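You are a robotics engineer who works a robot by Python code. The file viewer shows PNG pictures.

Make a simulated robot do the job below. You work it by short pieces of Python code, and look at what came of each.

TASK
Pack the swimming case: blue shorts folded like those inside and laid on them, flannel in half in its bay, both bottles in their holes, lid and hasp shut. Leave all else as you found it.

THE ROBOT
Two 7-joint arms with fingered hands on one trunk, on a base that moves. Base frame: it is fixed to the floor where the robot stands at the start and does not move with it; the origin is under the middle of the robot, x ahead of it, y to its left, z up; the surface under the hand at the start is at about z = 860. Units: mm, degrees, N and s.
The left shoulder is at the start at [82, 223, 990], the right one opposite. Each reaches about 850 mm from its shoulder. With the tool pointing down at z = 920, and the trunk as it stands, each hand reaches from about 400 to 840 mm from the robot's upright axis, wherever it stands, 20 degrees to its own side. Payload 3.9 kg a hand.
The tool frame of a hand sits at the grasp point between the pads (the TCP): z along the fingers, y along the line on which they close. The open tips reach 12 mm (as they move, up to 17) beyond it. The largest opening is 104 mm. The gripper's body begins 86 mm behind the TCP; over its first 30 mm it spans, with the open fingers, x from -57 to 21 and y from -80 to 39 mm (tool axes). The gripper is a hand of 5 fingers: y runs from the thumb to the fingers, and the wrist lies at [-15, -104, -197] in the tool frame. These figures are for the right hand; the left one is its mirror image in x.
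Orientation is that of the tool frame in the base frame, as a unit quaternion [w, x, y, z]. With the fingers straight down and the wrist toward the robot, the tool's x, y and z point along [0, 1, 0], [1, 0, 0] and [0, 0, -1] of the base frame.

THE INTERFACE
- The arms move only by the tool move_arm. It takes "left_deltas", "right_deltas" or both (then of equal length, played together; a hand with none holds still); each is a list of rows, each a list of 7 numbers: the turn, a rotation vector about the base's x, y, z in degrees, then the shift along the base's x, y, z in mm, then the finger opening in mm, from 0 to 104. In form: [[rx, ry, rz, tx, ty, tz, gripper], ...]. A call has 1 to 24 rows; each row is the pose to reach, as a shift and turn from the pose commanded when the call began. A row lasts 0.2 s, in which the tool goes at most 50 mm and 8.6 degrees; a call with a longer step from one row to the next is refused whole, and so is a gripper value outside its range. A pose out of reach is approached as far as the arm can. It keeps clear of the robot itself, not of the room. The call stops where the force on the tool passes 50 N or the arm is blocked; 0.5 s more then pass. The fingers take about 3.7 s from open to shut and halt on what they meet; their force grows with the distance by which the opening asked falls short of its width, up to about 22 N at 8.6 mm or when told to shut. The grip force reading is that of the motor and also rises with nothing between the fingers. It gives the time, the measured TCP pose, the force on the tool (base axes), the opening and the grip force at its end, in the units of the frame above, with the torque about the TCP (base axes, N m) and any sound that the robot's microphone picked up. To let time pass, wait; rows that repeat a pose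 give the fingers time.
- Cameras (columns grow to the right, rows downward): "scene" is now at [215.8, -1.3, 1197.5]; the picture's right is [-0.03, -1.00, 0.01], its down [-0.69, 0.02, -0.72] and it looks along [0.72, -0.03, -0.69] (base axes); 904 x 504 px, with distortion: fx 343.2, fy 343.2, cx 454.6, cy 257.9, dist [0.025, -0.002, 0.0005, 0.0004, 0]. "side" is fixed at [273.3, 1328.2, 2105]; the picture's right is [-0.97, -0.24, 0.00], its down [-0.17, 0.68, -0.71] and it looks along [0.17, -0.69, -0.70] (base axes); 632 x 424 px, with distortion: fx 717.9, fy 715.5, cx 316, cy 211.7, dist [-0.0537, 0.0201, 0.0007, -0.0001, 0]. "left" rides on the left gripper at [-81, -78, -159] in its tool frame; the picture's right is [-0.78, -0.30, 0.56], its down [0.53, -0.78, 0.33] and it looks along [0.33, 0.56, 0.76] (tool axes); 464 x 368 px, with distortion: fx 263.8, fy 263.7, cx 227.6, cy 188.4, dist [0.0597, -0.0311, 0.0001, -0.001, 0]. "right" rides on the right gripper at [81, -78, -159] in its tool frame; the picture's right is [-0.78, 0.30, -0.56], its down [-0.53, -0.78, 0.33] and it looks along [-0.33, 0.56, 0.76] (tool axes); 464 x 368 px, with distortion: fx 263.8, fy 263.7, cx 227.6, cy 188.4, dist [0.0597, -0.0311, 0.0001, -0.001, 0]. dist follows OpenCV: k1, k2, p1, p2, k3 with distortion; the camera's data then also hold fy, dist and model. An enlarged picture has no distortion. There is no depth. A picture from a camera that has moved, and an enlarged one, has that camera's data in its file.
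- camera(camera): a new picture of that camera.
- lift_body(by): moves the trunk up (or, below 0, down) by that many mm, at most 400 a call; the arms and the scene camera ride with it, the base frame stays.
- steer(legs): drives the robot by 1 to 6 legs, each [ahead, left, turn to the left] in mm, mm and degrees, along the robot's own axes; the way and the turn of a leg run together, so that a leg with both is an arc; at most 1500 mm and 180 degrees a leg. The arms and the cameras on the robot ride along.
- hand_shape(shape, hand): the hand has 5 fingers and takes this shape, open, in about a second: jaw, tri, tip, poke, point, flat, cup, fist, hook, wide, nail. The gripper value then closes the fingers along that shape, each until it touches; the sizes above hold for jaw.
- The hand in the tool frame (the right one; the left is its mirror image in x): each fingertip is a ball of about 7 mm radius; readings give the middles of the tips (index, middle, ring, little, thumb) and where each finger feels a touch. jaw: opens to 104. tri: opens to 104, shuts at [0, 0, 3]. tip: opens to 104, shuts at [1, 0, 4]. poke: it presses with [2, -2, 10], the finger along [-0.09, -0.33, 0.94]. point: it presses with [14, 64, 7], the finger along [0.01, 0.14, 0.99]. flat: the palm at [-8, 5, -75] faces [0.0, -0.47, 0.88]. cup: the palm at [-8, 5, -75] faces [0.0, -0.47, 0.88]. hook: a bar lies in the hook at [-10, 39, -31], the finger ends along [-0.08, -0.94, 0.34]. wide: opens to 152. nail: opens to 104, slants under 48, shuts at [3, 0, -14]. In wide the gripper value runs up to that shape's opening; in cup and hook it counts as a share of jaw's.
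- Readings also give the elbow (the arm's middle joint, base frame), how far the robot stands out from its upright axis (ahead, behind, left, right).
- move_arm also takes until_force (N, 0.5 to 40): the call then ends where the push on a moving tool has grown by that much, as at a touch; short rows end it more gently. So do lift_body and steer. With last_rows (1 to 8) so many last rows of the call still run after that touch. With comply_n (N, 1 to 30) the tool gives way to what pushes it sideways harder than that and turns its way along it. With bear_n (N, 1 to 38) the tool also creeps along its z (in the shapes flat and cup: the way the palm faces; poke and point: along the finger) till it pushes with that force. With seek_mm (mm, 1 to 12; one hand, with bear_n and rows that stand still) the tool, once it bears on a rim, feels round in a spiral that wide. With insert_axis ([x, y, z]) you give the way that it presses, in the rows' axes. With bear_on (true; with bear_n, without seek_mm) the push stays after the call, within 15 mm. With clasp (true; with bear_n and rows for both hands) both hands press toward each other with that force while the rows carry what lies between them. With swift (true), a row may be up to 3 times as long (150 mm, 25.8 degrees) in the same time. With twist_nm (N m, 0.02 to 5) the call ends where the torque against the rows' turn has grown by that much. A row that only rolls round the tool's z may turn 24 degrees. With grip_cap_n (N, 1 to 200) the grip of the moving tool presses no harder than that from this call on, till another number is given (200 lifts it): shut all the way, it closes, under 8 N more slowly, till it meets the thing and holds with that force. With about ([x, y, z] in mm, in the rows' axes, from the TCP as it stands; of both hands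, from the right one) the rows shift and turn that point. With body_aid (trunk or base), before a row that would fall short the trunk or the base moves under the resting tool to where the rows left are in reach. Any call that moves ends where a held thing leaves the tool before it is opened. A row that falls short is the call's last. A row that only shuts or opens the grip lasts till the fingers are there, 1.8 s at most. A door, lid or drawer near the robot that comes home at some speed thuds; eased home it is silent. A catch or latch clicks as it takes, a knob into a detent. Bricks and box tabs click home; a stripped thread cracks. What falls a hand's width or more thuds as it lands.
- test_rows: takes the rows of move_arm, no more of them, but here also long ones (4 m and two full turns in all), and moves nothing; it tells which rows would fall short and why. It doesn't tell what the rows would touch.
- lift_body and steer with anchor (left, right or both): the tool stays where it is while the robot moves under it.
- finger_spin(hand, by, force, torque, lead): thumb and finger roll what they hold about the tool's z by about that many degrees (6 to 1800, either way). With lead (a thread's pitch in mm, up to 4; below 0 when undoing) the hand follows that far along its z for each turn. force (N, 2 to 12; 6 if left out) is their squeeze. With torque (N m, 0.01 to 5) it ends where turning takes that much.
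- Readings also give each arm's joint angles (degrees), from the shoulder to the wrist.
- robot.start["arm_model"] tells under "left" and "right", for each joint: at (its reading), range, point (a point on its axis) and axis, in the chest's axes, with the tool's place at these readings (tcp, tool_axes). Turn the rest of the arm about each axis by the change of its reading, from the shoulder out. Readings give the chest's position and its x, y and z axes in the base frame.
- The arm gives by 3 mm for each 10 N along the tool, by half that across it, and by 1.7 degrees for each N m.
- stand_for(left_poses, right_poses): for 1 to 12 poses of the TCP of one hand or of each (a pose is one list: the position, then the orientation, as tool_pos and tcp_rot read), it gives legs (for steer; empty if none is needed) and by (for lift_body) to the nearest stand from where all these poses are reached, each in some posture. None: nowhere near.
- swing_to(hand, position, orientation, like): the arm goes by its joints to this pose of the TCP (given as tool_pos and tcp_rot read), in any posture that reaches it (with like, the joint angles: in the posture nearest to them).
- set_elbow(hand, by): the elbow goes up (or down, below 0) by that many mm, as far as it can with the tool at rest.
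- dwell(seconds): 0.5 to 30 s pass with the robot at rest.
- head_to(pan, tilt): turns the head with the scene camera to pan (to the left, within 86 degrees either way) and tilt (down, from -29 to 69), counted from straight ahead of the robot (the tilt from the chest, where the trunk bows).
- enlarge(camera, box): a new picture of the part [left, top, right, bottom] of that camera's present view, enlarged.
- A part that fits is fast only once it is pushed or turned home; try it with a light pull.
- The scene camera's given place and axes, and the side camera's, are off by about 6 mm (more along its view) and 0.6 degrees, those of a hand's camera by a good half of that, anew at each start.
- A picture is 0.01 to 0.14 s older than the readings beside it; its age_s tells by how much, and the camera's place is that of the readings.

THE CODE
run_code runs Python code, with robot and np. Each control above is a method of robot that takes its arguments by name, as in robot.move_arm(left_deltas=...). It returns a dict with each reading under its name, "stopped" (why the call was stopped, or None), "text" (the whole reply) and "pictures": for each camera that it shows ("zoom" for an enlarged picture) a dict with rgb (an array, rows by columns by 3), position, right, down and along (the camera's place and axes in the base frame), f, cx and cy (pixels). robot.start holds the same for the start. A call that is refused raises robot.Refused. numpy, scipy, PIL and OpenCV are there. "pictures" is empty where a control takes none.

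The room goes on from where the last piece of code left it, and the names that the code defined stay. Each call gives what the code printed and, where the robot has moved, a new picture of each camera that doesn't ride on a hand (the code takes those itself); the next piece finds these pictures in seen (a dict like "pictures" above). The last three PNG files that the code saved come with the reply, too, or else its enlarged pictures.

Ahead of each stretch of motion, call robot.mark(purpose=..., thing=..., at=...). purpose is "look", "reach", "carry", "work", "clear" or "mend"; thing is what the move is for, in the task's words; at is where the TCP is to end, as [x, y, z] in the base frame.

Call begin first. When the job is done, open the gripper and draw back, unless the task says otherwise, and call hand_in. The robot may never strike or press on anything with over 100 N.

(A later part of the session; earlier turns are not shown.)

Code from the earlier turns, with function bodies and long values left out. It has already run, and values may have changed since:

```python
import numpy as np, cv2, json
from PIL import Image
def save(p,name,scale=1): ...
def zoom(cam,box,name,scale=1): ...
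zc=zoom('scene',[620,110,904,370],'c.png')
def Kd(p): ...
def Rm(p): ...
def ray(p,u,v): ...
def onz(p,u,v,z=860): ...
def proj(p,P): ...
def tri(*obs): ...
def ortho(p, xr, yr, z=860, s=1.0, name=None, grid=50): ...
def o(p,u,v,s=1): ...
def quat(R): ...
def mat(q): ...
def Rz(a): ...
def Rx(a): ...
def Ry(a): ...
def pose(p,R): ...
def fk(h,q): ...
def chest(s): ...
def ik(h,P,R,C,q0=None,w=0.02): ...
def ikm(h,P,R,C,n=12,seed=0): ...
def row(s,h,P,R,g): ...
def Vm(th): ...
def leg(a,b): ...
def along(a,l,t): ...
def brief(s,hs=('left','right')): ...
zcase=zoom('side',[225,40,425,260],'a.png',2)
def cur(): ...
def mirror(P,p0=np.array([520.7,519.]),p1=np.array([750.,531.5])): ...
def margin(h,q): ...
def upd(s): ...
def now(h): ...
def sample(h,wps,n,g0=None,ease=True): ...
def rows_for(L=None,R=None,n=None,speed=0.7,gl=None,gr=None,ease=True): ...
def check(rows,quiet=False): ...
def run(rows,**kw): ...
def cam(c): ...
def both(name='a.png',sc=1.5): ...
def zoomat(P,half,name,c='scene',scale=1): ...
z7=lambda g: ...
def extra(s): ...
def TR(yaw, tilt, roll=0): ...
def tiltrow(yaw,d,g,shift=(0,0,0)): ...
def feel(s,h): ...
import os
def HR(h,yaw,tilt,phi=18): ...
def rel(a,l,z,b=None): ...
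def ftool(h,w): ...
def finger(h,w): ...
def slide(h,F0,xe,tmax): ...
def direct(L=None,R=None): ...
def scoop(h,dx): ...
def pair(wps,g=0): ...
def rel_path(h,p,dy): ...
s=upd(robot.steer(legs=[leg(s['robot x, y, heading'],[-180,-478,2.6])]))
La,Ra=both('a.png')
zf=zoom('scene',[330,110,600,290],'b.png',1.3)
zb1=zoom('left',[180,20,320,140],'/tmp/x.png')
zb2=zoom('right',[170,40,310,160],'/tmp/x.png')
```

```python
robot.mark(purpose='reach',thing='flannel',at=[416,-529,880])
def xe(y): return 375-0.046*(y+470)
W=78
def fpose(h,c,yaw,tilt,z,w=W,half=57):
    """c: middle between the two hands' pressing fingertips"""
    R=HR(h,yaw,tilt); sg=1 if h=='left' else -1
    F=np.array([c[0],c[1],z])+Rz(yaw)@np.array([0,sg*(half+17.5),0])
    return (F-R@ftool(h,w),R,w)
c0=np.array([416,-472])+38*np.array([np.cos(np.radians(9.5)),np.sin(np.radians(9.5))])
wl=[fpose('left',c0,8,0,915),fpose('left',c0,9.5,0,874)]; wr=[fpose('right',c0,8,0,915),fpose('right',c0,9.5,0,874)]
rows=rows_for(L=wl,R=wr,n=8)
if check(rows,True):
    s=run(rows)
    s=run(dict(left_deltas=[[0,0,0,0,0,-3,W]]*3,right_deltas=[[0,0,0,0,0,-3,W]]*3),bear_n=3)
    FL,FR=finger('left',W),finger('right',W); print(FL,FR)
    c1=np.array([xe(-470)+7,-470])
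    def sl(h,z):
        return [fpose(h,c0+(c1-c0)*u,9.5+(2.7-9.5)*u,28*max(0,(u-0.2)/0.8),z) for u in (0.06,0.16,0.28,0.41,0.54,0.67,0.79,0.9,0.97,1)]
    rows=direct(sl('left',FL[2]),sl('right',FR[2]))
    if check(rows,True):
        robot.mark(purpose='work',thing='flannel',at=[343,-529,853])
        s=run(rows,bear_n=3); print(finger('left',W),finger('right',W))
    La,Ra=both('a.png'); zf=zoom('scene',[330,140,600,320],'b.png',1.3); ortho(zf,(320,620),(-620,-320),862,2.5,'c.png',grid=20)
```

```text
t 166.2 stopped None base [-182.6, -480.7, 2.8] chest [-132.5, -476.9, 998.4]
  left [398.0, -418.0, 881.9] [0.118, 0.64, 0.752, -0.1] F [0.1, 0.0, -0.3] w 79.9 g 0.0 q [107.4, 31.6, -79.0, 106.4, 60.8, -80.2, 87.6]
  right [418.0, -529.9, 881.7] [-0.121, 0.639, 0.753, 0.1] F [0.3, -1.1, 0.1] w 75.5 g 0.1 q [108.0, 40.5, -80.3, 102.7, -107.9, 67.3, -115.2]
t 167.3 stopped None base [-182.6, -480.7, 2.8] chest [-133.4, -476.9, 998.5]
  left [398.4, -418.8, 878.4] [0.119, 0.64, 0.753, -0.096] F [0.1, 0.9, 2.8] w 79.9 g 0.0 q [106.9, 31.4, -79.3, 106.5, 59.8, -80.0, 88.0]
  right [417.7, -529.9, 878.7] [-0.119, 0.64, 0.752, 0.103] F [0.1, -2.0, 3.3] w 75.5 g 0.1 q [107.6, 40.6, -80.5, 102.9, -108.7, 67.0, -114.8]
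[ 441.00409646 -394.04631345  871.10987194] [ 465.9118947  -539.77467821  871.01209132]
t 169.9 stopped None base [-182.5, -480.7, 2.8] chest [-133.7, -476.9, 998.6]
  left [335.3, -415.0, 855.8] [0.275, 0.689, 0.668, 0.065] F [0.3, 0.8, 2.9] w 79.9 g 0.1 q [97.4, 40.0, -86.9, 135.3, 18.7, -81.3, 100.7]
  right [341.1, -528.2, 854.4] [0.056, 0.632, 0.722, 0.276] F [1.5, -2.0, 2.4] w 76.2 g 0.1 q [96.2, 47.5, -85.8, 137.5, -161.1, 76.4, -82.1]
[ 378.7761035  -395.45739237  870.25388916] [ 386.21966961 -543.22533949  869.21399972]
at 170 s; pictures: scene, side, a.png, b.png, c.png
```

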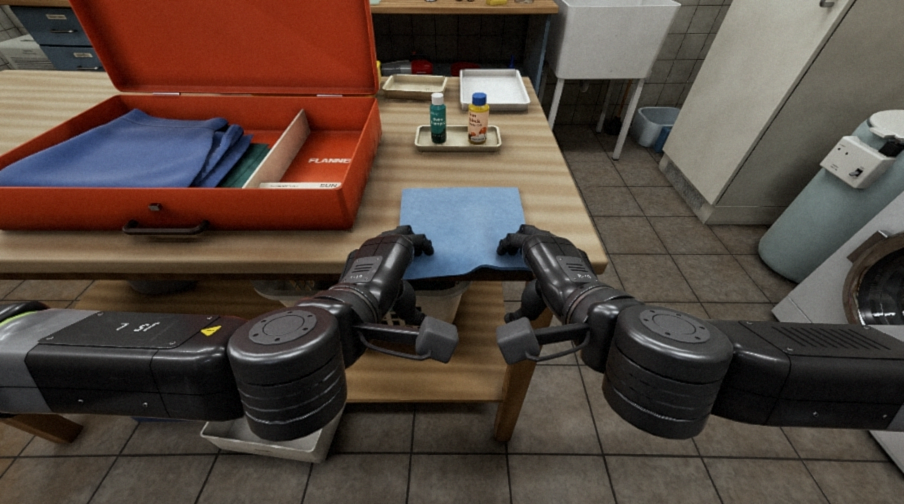

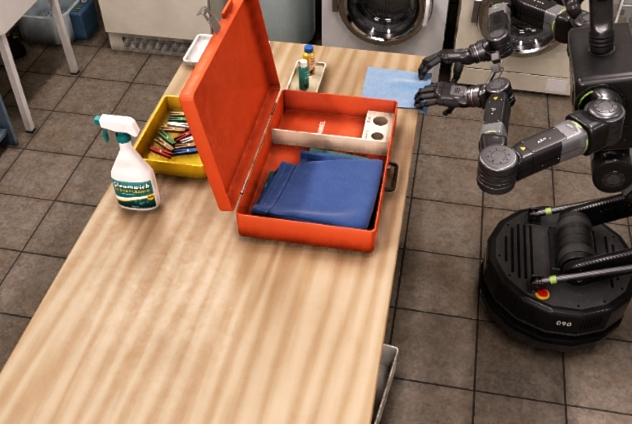

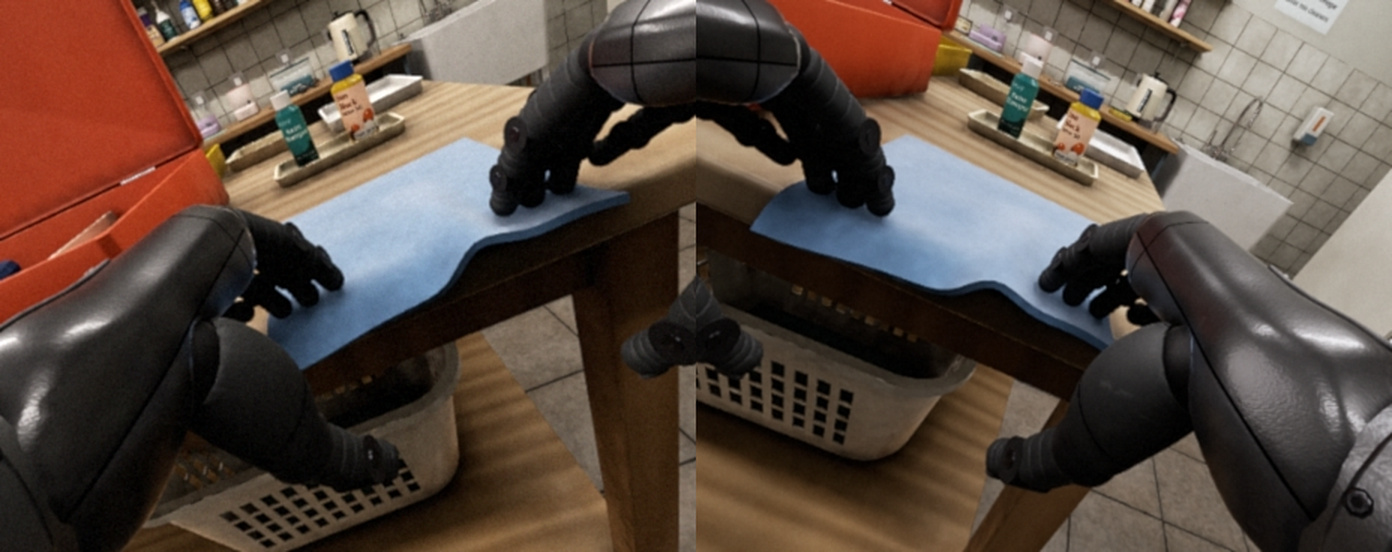

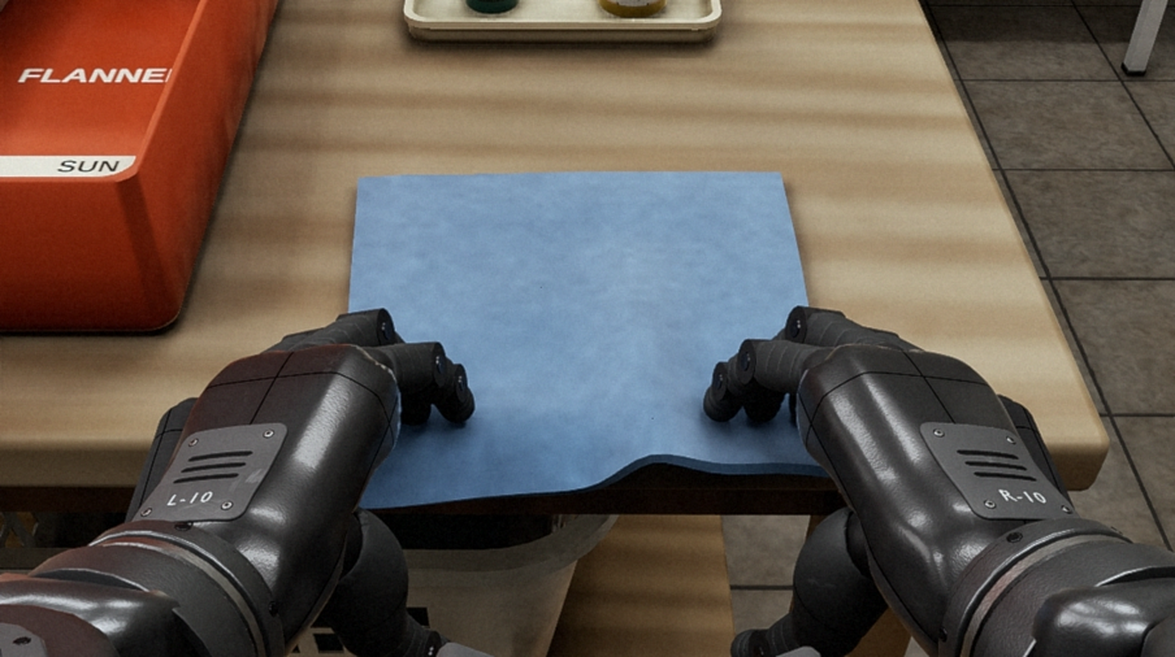

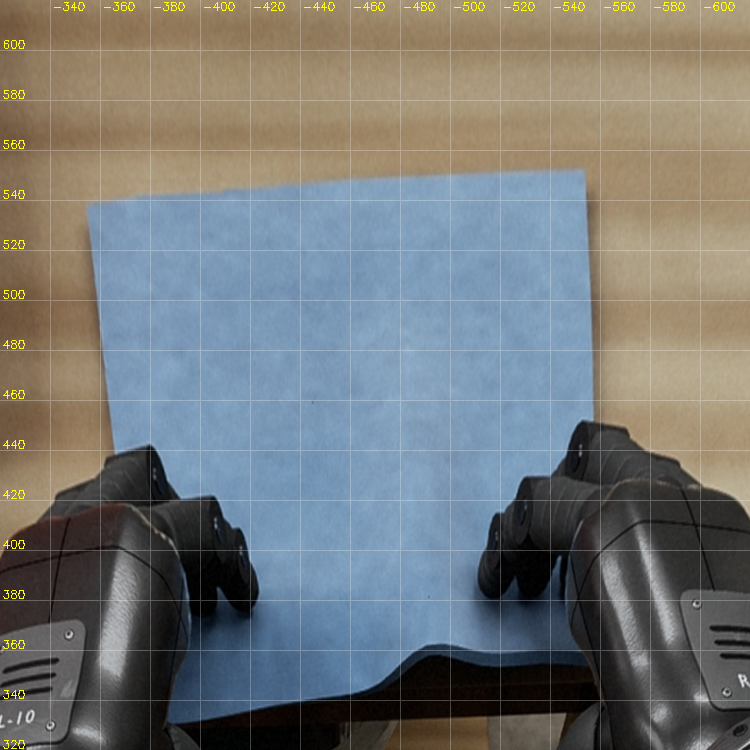

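```python
def edge_match(pa,uva,pb,line):
    best=None
    for t in np.linspace(0,1,101):
        uv=np.array(line[0])*(1-t)+np.array(line[1])*t
        X,e=tri(pa and (pa,*uva),(pb,*uv))
        if best is None or e[0]<best[1]: best=(X,e[0],t)
    return best
f15=lambda u,v:((u+.5)/1.5-.5,(v+.5)/1.5-.5); f13=lambda u,v:((u+.5)/1.3-.5,(v+.5)/1.3-.5)
for x in (340,344,348):
    for nm,p,uv in (('Rcam corner',Ra,f15(750-696,231)),('Rcam',Ra,f15(830-696,256)),('scene',zf,f13(440,502)),('Lcam',La,f15(340,347))):
        o_,r_=ray(p,*uv); print(x,nm,(o_+r_*(x-o_[0])/r_[0]).round(1))
for x in (352,356):
    for nm,p,uv in (('scene R',zf,f13(770,473)),('Lcam R',La,f15(560,224)),('Rcam R',Ra,f15(1060-696,330))):
        o_,r_=ray(p,*uv); print(x,nm,(o_+r_*(x-o_[0])/r_[0]).round(1))
```

```text
340 Rcam corner [ 340.  -386.   851.6]
340 Rcam [ 340.  -423.8  857.8]
340 scene [ 340.  -414.6  856.6]
340 Lcam [ 340.  -413.6  858.3]
344 Rcam corner [ 344.  -382.8  848.4]
344 Rcam [ 344.  -421.6  854.8]
344 scene [ 344.  -413.9  852.1]
344 Lcam [ 344.  -412.7  855.2]
348 Rcam corner [ 348.  -379.6  845.2]
348 Rcam [ 348.  -419.4  851.7]
348 scene [ 348.  -413.2  847.6]
348 Lcam [ 348.  -411.8  852.2]
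352 scene R [ 352.  -533.2  865.1]
352 Lcam R [ 352.  -530.1  869. ]
352 Rcam R [ 352.  -535.1  867.3]
356 scene R [ 356.  -534.   860.9]
356 Lcam R [ 356.  -532.   866.4]
356 Rcam R [ 356.  -535.8  864.7]
at 170 s; pictures: none, as the robot has not moved
```

```python
robot.mark(purpose='reach',thing='flannel',at=[377,-528,874])
def scoop2(h,w0,endx=-8,dz=0):
    p,R=now(h); T0=p+R@np.array([0,-(w0/2+7),2.5]); e=xe(T0[1]); out=[]
    ws=[-78,-72,-63,-50,-35,-20,-8,0]; xs=[-50,-32,-20,-14,-12,-10,endx,endx]; zs=[837,840,845,852,859,865,869+dz,870+dz]
    tab=[(w0,T0[0]-e+2,max(835,T0[2]+5))]+[(w,np.interp(-w,ws,xs),np.interp(-w,ws,zs)) for w in np.arange(78,5,-5.5)]
    for w,x,z in tab:
        T=np.array([e+x,T0[1]+0.046*(e+x-T0[0]),z]); out.append((T-R@np.array([0,-(w/2+7),2.5]),R,float(w)))
    out.append((out[-1][0],R,0))
    return out
rows=direct(scoop2('left',W),scoop2('right',W,-7)); print(np.array(rows['left_deltas'])[:,3:].round())
if check(rows,True):
    s=run(rows); feel(s,'left'); feel(s,'right')
    zl2=zoom('left',[170,90,464,290],'a.png',2); zr2=zoom('right',[0,90,294,290],'b.png',2); zf=zoom('scene',[330,140,600,320],'/tmp/x.png',1.3); os.remove('/tmp/x.png'); ortho(zf,(320,620),(-620,-320),862,2.5,'c.png',grid=20)
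```

```text
[[ 2.  0.  5. 78.]
 [27.  1.  5. 78.]
 [41.  2.  6. 72.]
 [47.  2.  8. 67.]
 [50.  2. 10. 62.]
 [50.  2. 11. 56.]
 [50.  2. 13. 50.]
 [49.  2. 14. 45.]
 [47.  2. 16. 40.]
 [46.  2. 17. 34.]
 [44.  2. 18. 28.]
 [42.  2. 19. 23.]
 [40.  2. 19. 18.]
 [39.  2. 20. 12.]
 [37.  2. 20.  6.]
 [37.  2. 20.  0.]]
t 174.0 stopped None base [-182.5, -480.7, 2.8] chest [-133.9, -476.9, 999.1]
  left [373.4, -414.0, 877.0] [0.277, 0.688, 0.668, 0.065] F [1.1, 0.4, 5.0] w 5.9 g 22.2 q [99.6, 39.5, -84.3, 128.1, 23.1, -75.8, 96.7]
  right [379.3, -527.1, 877.2] [0.056, 0.632, 0.722, 0.276] F [1.2, -1.7, 3.0] w 5.5 g 21.8 q [99.1, 46.5, -83.4, 130.1, -155.3, 71.4, -86.5]
   tilt 27.9 T [-0.03, -0.19, -0.06] Ttool [-0.17 -0.06  0.09] meanF None touch None 
   tips [[-8.8, 7.4, 4.3], [10.5, 5.1, 1.1], [28.8, 5.0, 1.2], [43.1, 40.8, -12.2], [-0.2, -7.8, 0.5]]
   tilt 28.0 T [0.09, -0.07, 0.31] Ttool [-0.    0.22 -0.25] meanF None touch None 
   tips [[6.4, 8.0, 3.2], [-11.0, 9.5, 2.9], [-26.6, 6.0, 0.2], [-42.8, 5.5, -11.7], [-0.3, -8.2, 1.4]]
at 175 s; pictures: scene, side, a.png, b.png, c.png
```

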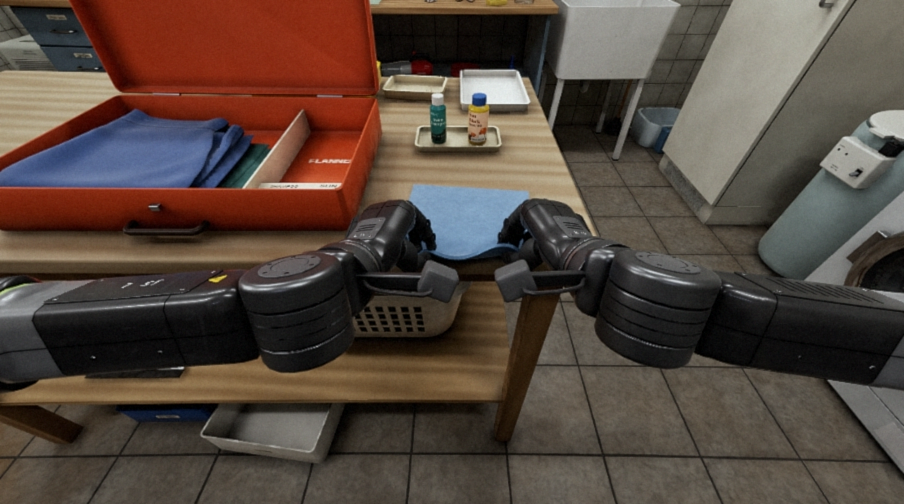

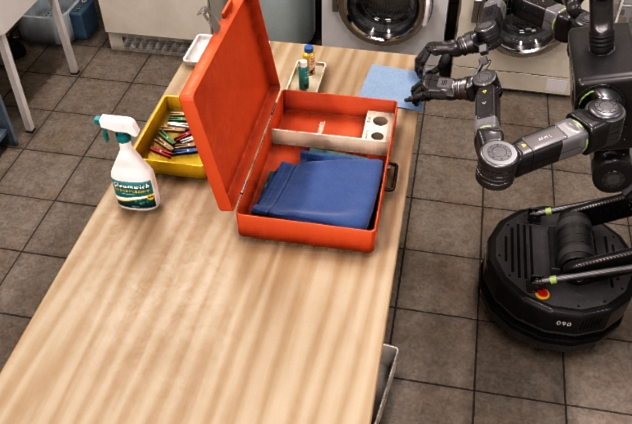

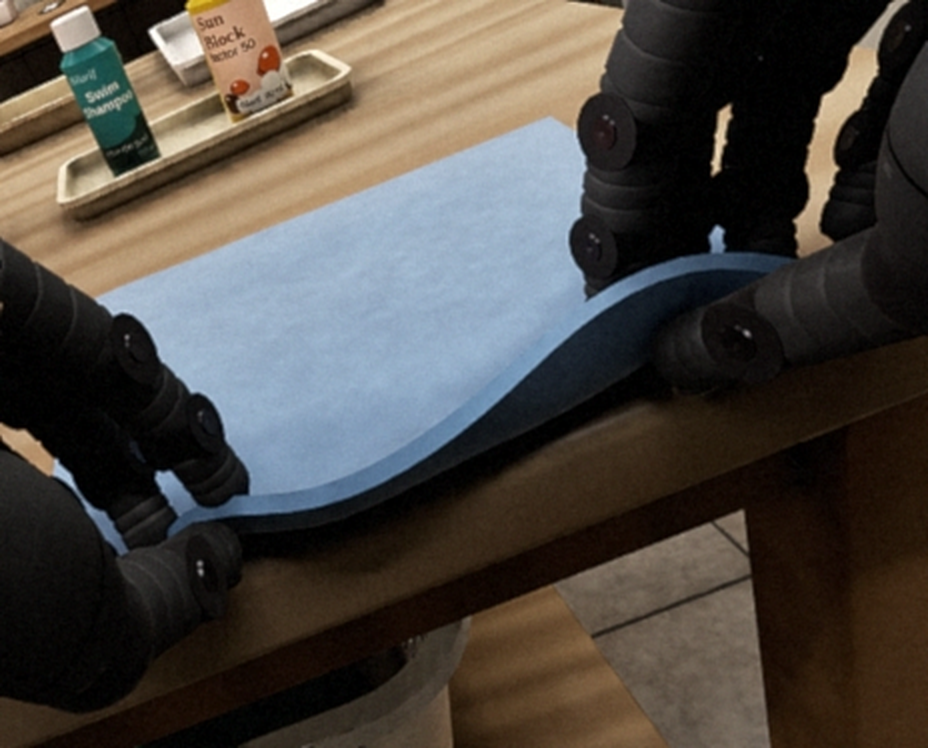

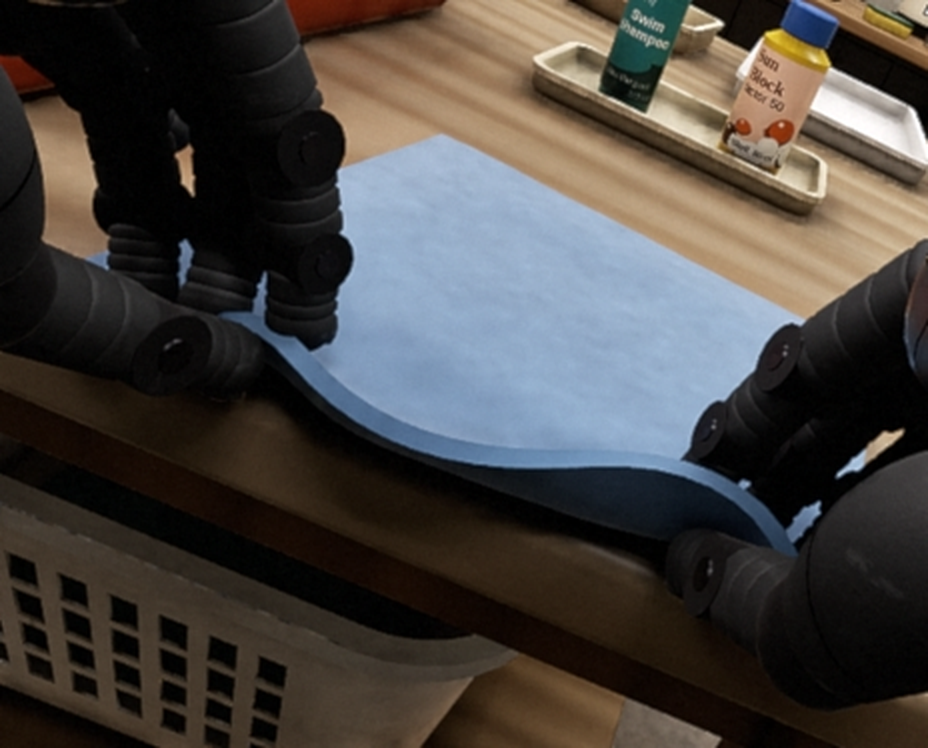

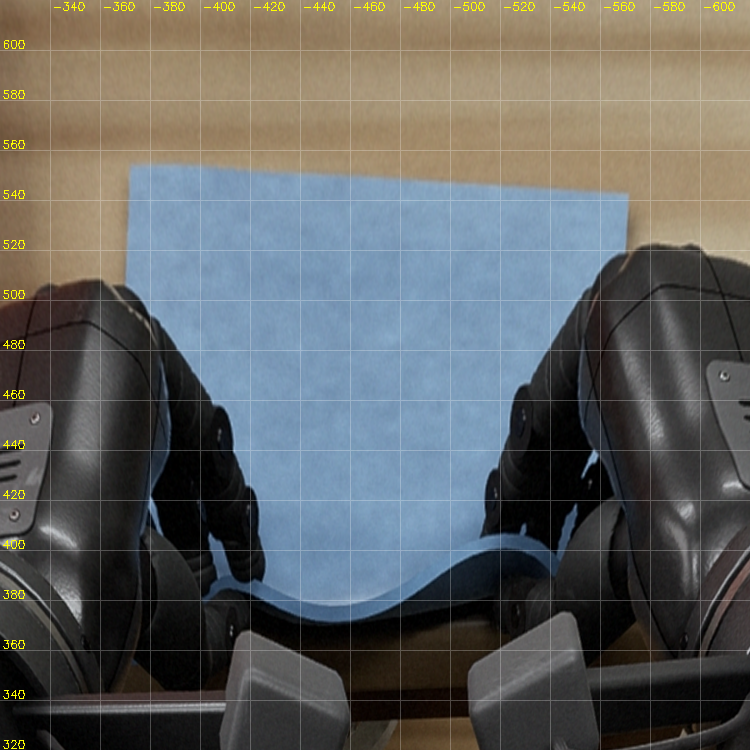

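```python
robot.mark(purpose='work',thing='flannel',at=[512,-530,884])
Lw=[([379,-414,900],HR('left',2,25),0),([405,-413,930],HR('left',0,16),0),([452,-412,945],HR('left',-2,5),0)]
Rw=[([383,-527,897],HR('right',2,25),0),([404,-528,922],HR('right',0,16),0),([445,-530,933],HR('right',-2,5),0)]
rows=rows_for(L=Lw,R=Rw,n=8,gl=0,gr=0)
if check(rows,True):
    s=run(rows); La,Ra=both('a.png'); zf=zoom('scene',[350,120,590,280],'b.png',1.3); zg=zoom('side',[330,30,450,130],'c.png',1.5)
```

```text
t 177.5 stopped None base [-182.5, -480.7, 2.8] chest [-132.1, -476.7, 998.0]
  left [451.5, -412.1, 941.4] [0.138, 0.715, 0.68, -0.085] F [-0.1, -2.7, -0.5] w 1.1 g 22.6 q [112.3, 30.7, -77.4, 92.6, 69.7, -70.1, 65.2]
  right [444.5, -530.1, 930.5] [-0.077, 0.706, 0.69, 0.142] F [0.4, 1.1, 0.3] w 2.2 g 21.8 q [111.4, 36.7, -77.6, 101.0, -116.0, 75.2, -104.0]
at 178 s; pictures: scene, side, a.png, b.png, c.png
```

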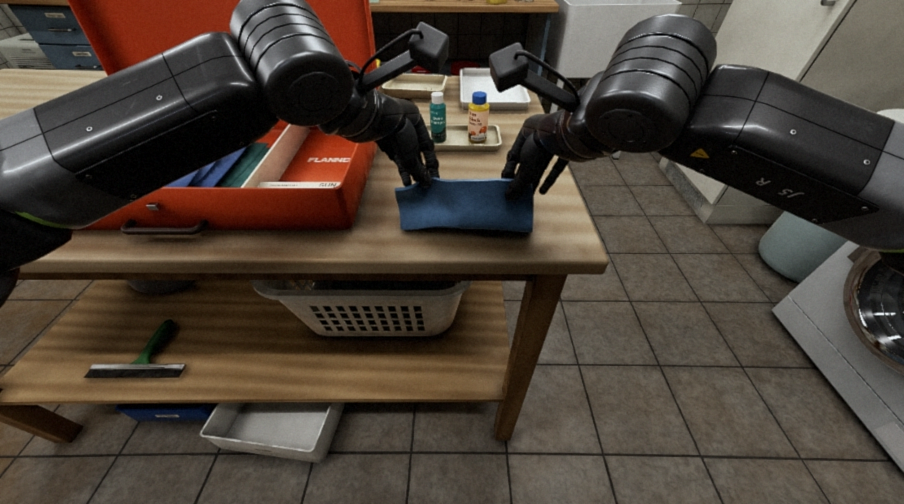

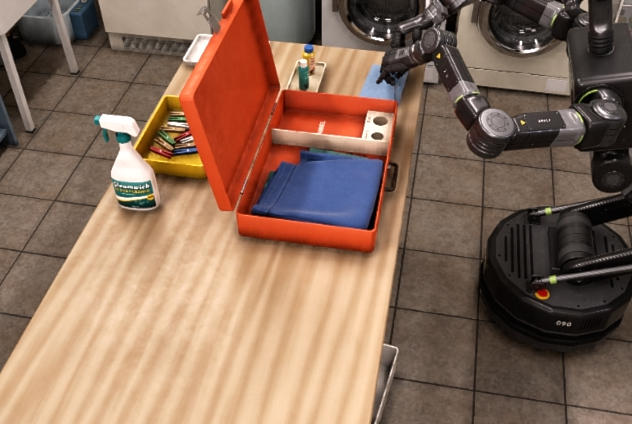

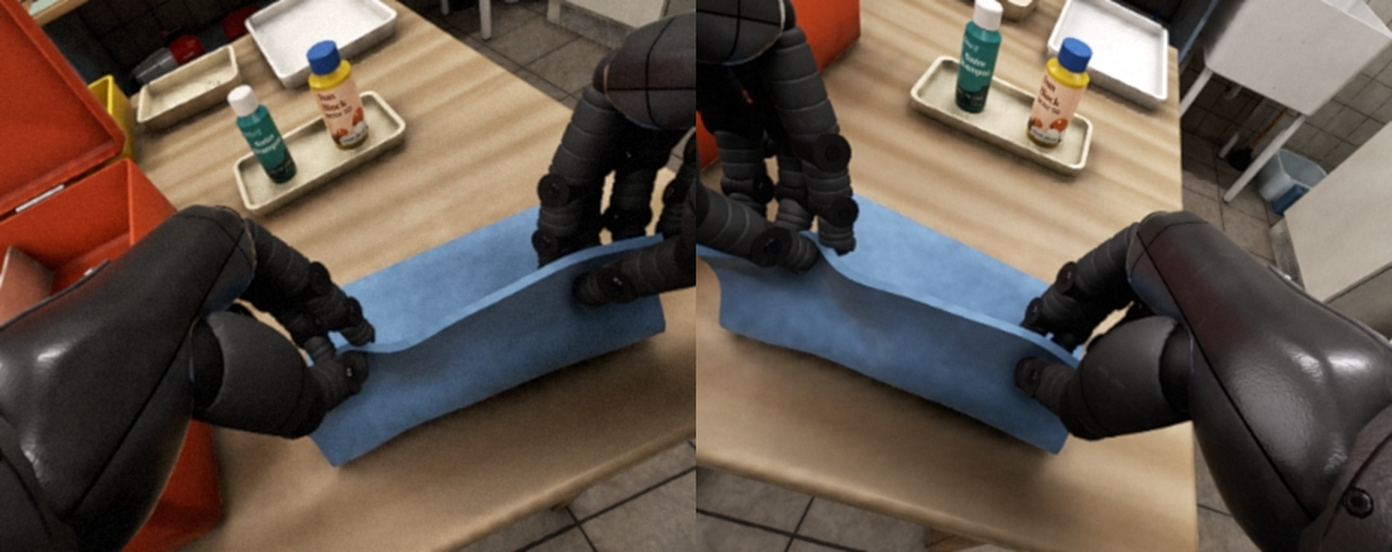

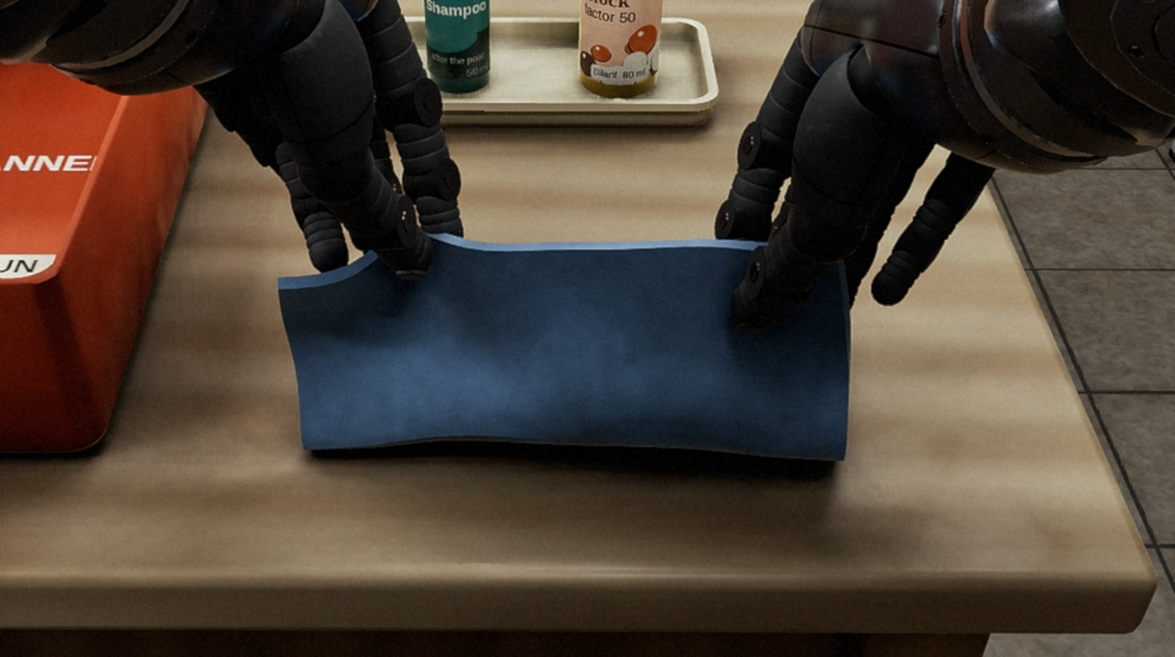

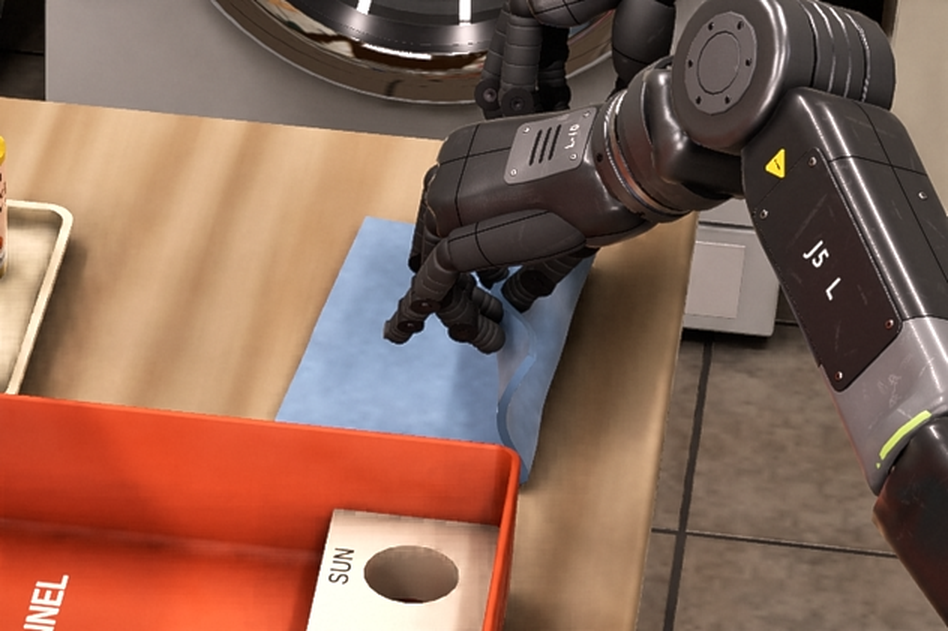

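```python
print('far edge L',onz(*o(La,345,287,1.5),z=863).round(1),onz(*o(La,535,208,1.5),z=863).round(1))
print('far edge R',onz(*o(Ra,862-696,197,1.5),z=863).round(1),onz(*o(Ra,1048-696,290,1.5),z=863).round(1))
print('fold left',tri(o(La,337,465,1.5),o(Ra,722-696,326,1.5),o(zf,303,447,1.3)),'fold right',tri(o(La,664,330,1.5),o(Ra,1058-696,453,1.5),o(zf,844,459,1.3)))
def onx(p,u,v,x):
    o_,r_=ray(p,u,v); return (o_+r_*(x-o_[0])/r_[0]).round(1)
print('top left',onx(*o(zf,278,283,1.3),450),'top right',onx(*o(zf,846,262,1.3),447),'top mid',onx(*o(zf,580,248,1.3),445),'top at R',onx(*o(zf,750,245,1.3),443),'at L',onx(*o(zf,432,238,1.3),452))
pl,Rl_=now('left'); print('thumb tip L',pl+Rl_@np.array(s['left_fingertips'][4]),proj(zf,pl+Rl_@np.array(s['left_fingertips'][4]))*1.3)
```

```text
far edge L [ 551.1 -419.6  863. ] [ 540.7 -573.3  863. ]
far edge R [ 553.3 -386.9  863. ] [ 539. -540.  863.]
fold left (array([ 432.7, -370.9,  858.8]), [0.9, 1.5, 2.2]) fold right (array([ 423.3, -567. ,  872.6]), [1.9, 3.3, 5.0])
top left [ 450.  -364.1  918.9] top right [ 447.  -555.7  935. ] top mid [ 445.  -467.7  939. ] top at R [ 443.  -522.9  943. ] at L [ 452. -418.  937.]
thumb tip L [ 444.58644976 -414.24448192  940.25369269] [[418.05478225 241.06591703]]
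at 178 s; pictures: none, as the robot has not moved
```

```python
Lw=[([495,-420,928],HR('left',-3,-7),0),([525,-425,902],HR('left',-4,-16),0),([541,-427,886],HR('left',-4,-22),0)]
Rw=[([480,-536,920],HR('right',-3,-7),0),([506,-540,900],HR('right',-4,-16),0),([520,-542,886],HR('right',-4,-22),0)]
rows=rows_for(L=Lw,R=Rw,n=8,gl=0,gr=0)
if check(rows,True):
    s=run(rows); La,Ra=both('a.png'); zf=zoom('scene',[350,120,590,280],'b.png',1.3); zg=zoom('side',[330,30,450,130],'c.png',1.5)
```

```text
TEST: left hand would fall short: row 8 (row 8: the arm is stretched; short by 6.0 mm and 2.0 degrees; the last pose is in reach with the trunk moved by -50.0 mm; with body_aid the robot looks for a place from which the rows are in reach)
left fingertips at the last pose, as now bent (base frame): [[545.0, -439.0, 884.0], [543.0, -418.0, 880.0], [539.0, -401.0, 879.0], [580.0, -385.0, 870.0], [535.0, -428.0, 888.0]]
right fingertips at the last pose, as now bent (base frame): [[527.0, -534.0, 883.0], [524.0, -552.0, 877.0], [517.0, -568.0, 879.0], [519.0, -586.0, 884.0], [512.0, -540.0, 888.0]]
at 178 s; pictures: scene, side
```

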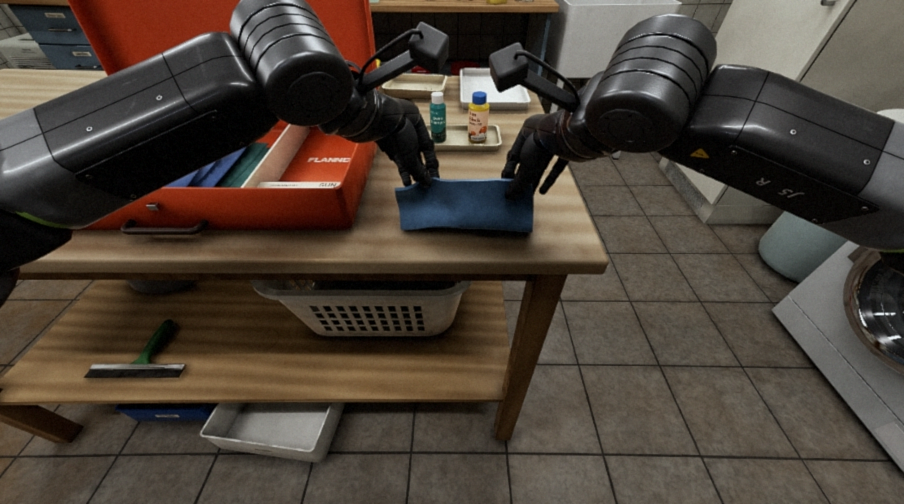

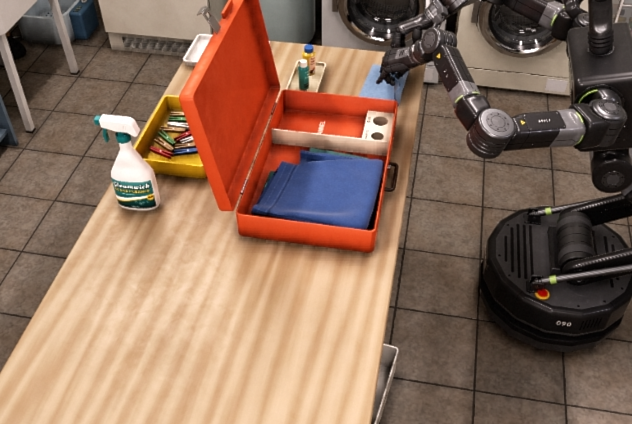

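```python
Lw=[([495,-420,928],HR('left',-3,-3),0),([525,-425,902],HR('left',-4,-9),0),([541,-427,886],HR('left',-4,-13),0)]
Rw=[([480,-536,920],HR('right',-3,-5),0),([506,-540,900],HR('right',-4,-12),0),([520,-542,886],HR('right',-4,-17),0)]
rows=rows_for(L=Lw,R=Rw,n=8,gl=0,gr=0)
if check(rows,True):
    s=run(rows); La,Ra=both('a.png'); zf=zoom('scene',[350,120,590,280],'b.png',1.3); zg=zoom('side',[330,30,450,130],'c.png',1.5)
```

```text
t 179.6 stopped None base [-182.6, -480.8, 2.8] chest [-131.4, -477.1, 998.0]
  left [541.4, -427.0, 886.9] [0.022, 0.707, 0.681, -0.189] F [0.3, -2.1, -0.5] w 1.1 g 21.9 q [109.9, 6.6, -75.2, 39.7, 83.6, -74.9, 33.4]
  right [519.9, -542.4, 885.9] [-0.213, 0.729, 0.65, 0.014] F [0.3, 0.9, 0.4] w 1.5 g 22.3 q [109.2, 22.1, -76.6, 59.7, -98.1, 79.5, -127.7]
at 180 s; pictures: scene, side, a.png, b.png, c.png
```

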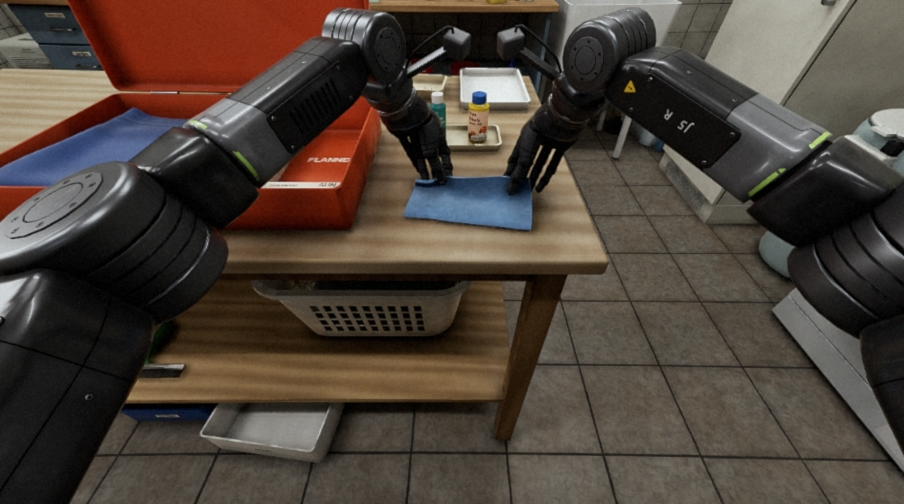

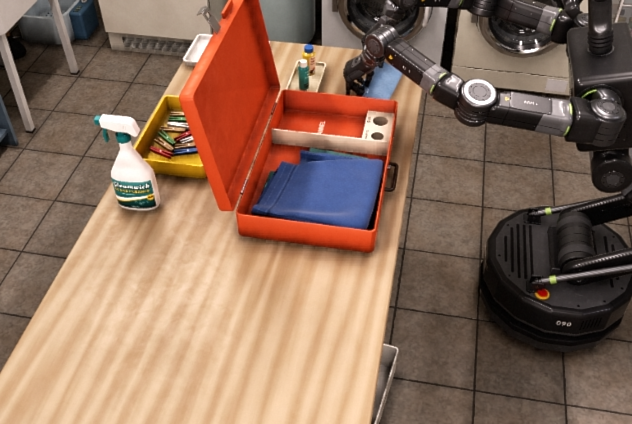

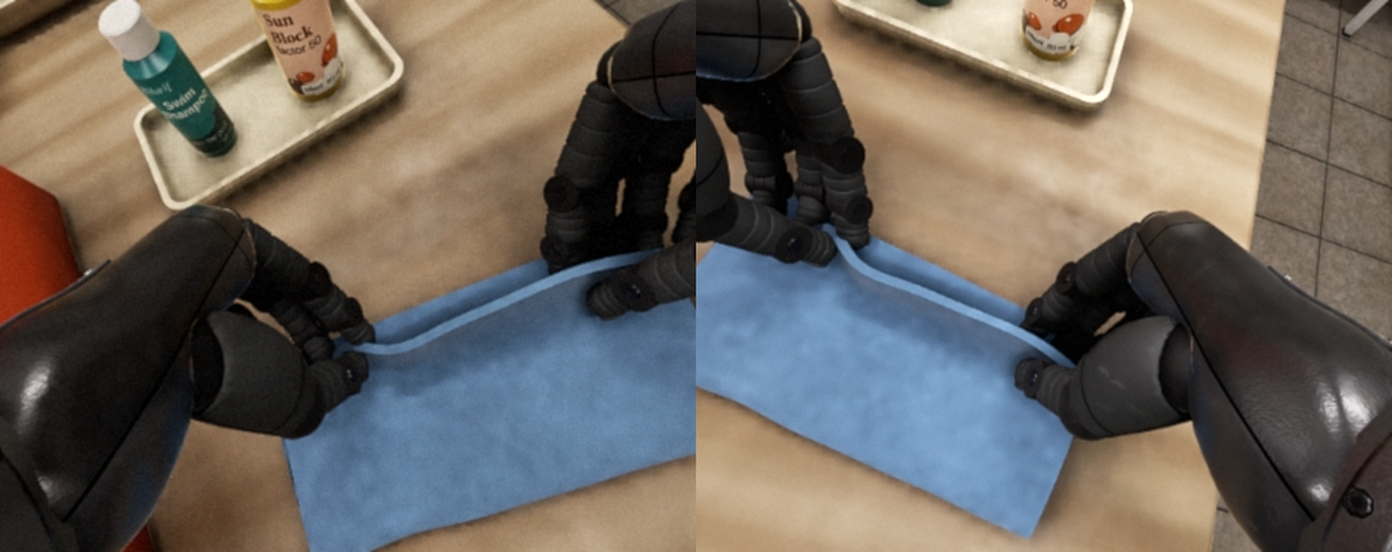

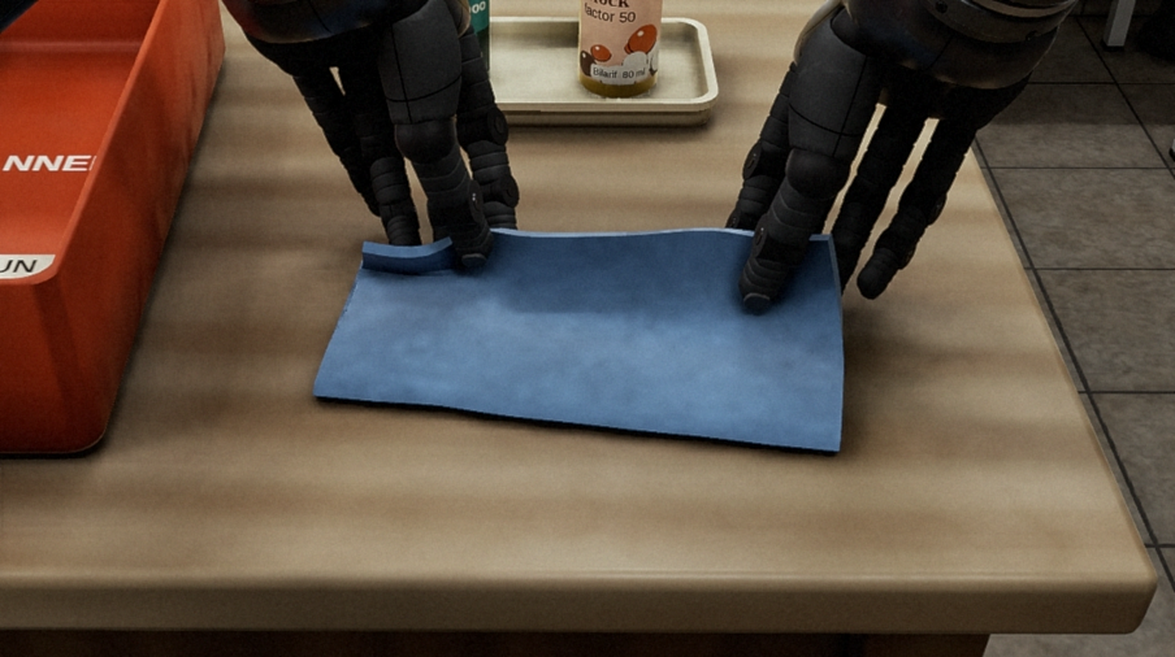

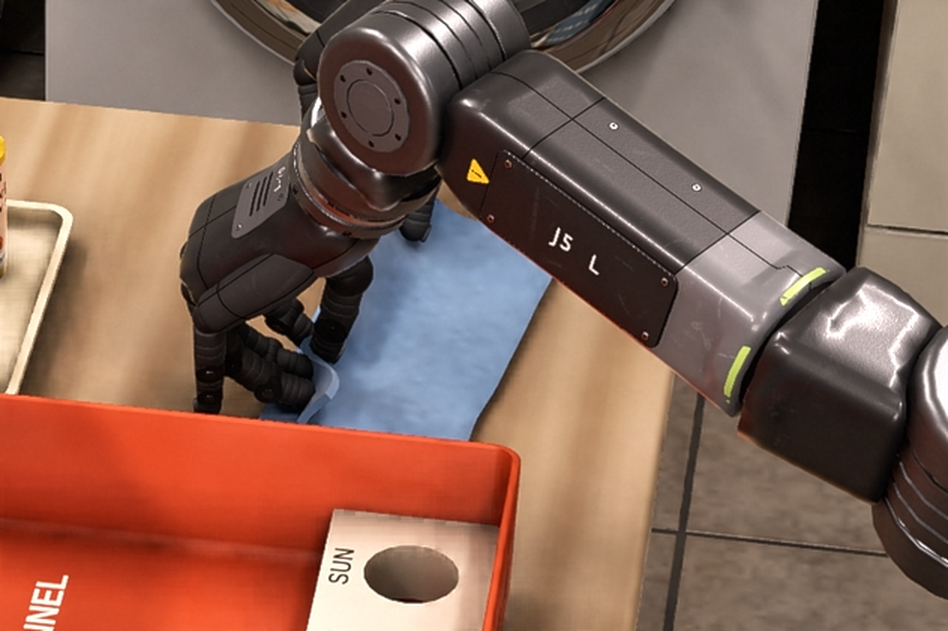

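```python
robot.mark(purpose='clear',thing='flannel',at=[510,-535,945])
pl,pr=now('left')[0],now('right')[0]
def rel2(h,p,t0):
    return [(p+d,HR(h,-4,t),g) for d,t,g in (([0,0,0],t0,10),([1,0,0],t0+2,20),([2,0,1],t0+4,30),([3,0,1],t0+6,40),([4,0,1],t0+8,50),([5,0,2],t0+10,56),([5,0,3],t0+11,58),([5,0,8],t0+12,60),([4,0,22],t0+13,64),([-2,0,42],0,68),([-14,0,58],0,72))]
rows=direct(rel2('left',pl,-13),rel2('right',pr,-17))
if check(rows,True):
    s=run(rows); La,Ra=both('a.png'); zf=zoom('scene',[350,120,590,280],'b.png',1.3)
    a=ortho(La,(380,600),(-620,-340),866,2.5,'/tmp/x.png',grid=20); a=np.array(Image.open('/tmp/x.png')); ortho(zf,(380,600),(-620,-340),866,2.5,'/tmp/x.png',grid=20); b=np.array(Image.open('/tmp/x.png')); os.remove('/tmp/x.png'); save({'rgb':np.concatenate([a,b],1)},'c.png')
```

```text
t 183.2 stopped None base [-182.5, -480.7, 2.8] chest [-131.6, -476.9, 998.0]
  left [526.3, -426.6, 945.1] [0.109, 0.721, 0.675, -0.114] F [0.1, -0.3, -0.7] w 72.9 g 0.0 q [112.7, 17.7, -76.2, 64.1, 76.9, -68.8, 47.3]
  right [505.4, -541.4, 945.1] [-0.108, 0.724, 0.672, 0.113] F [0.3, -1.4, 0.2] w 70.3 g 0.0 q [113.2, 30.1, -77.1, 80.4, -108.9, 74.8, -115.8]
at 183 s; pictures: scene, side, a.png, b.png, c.png
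```

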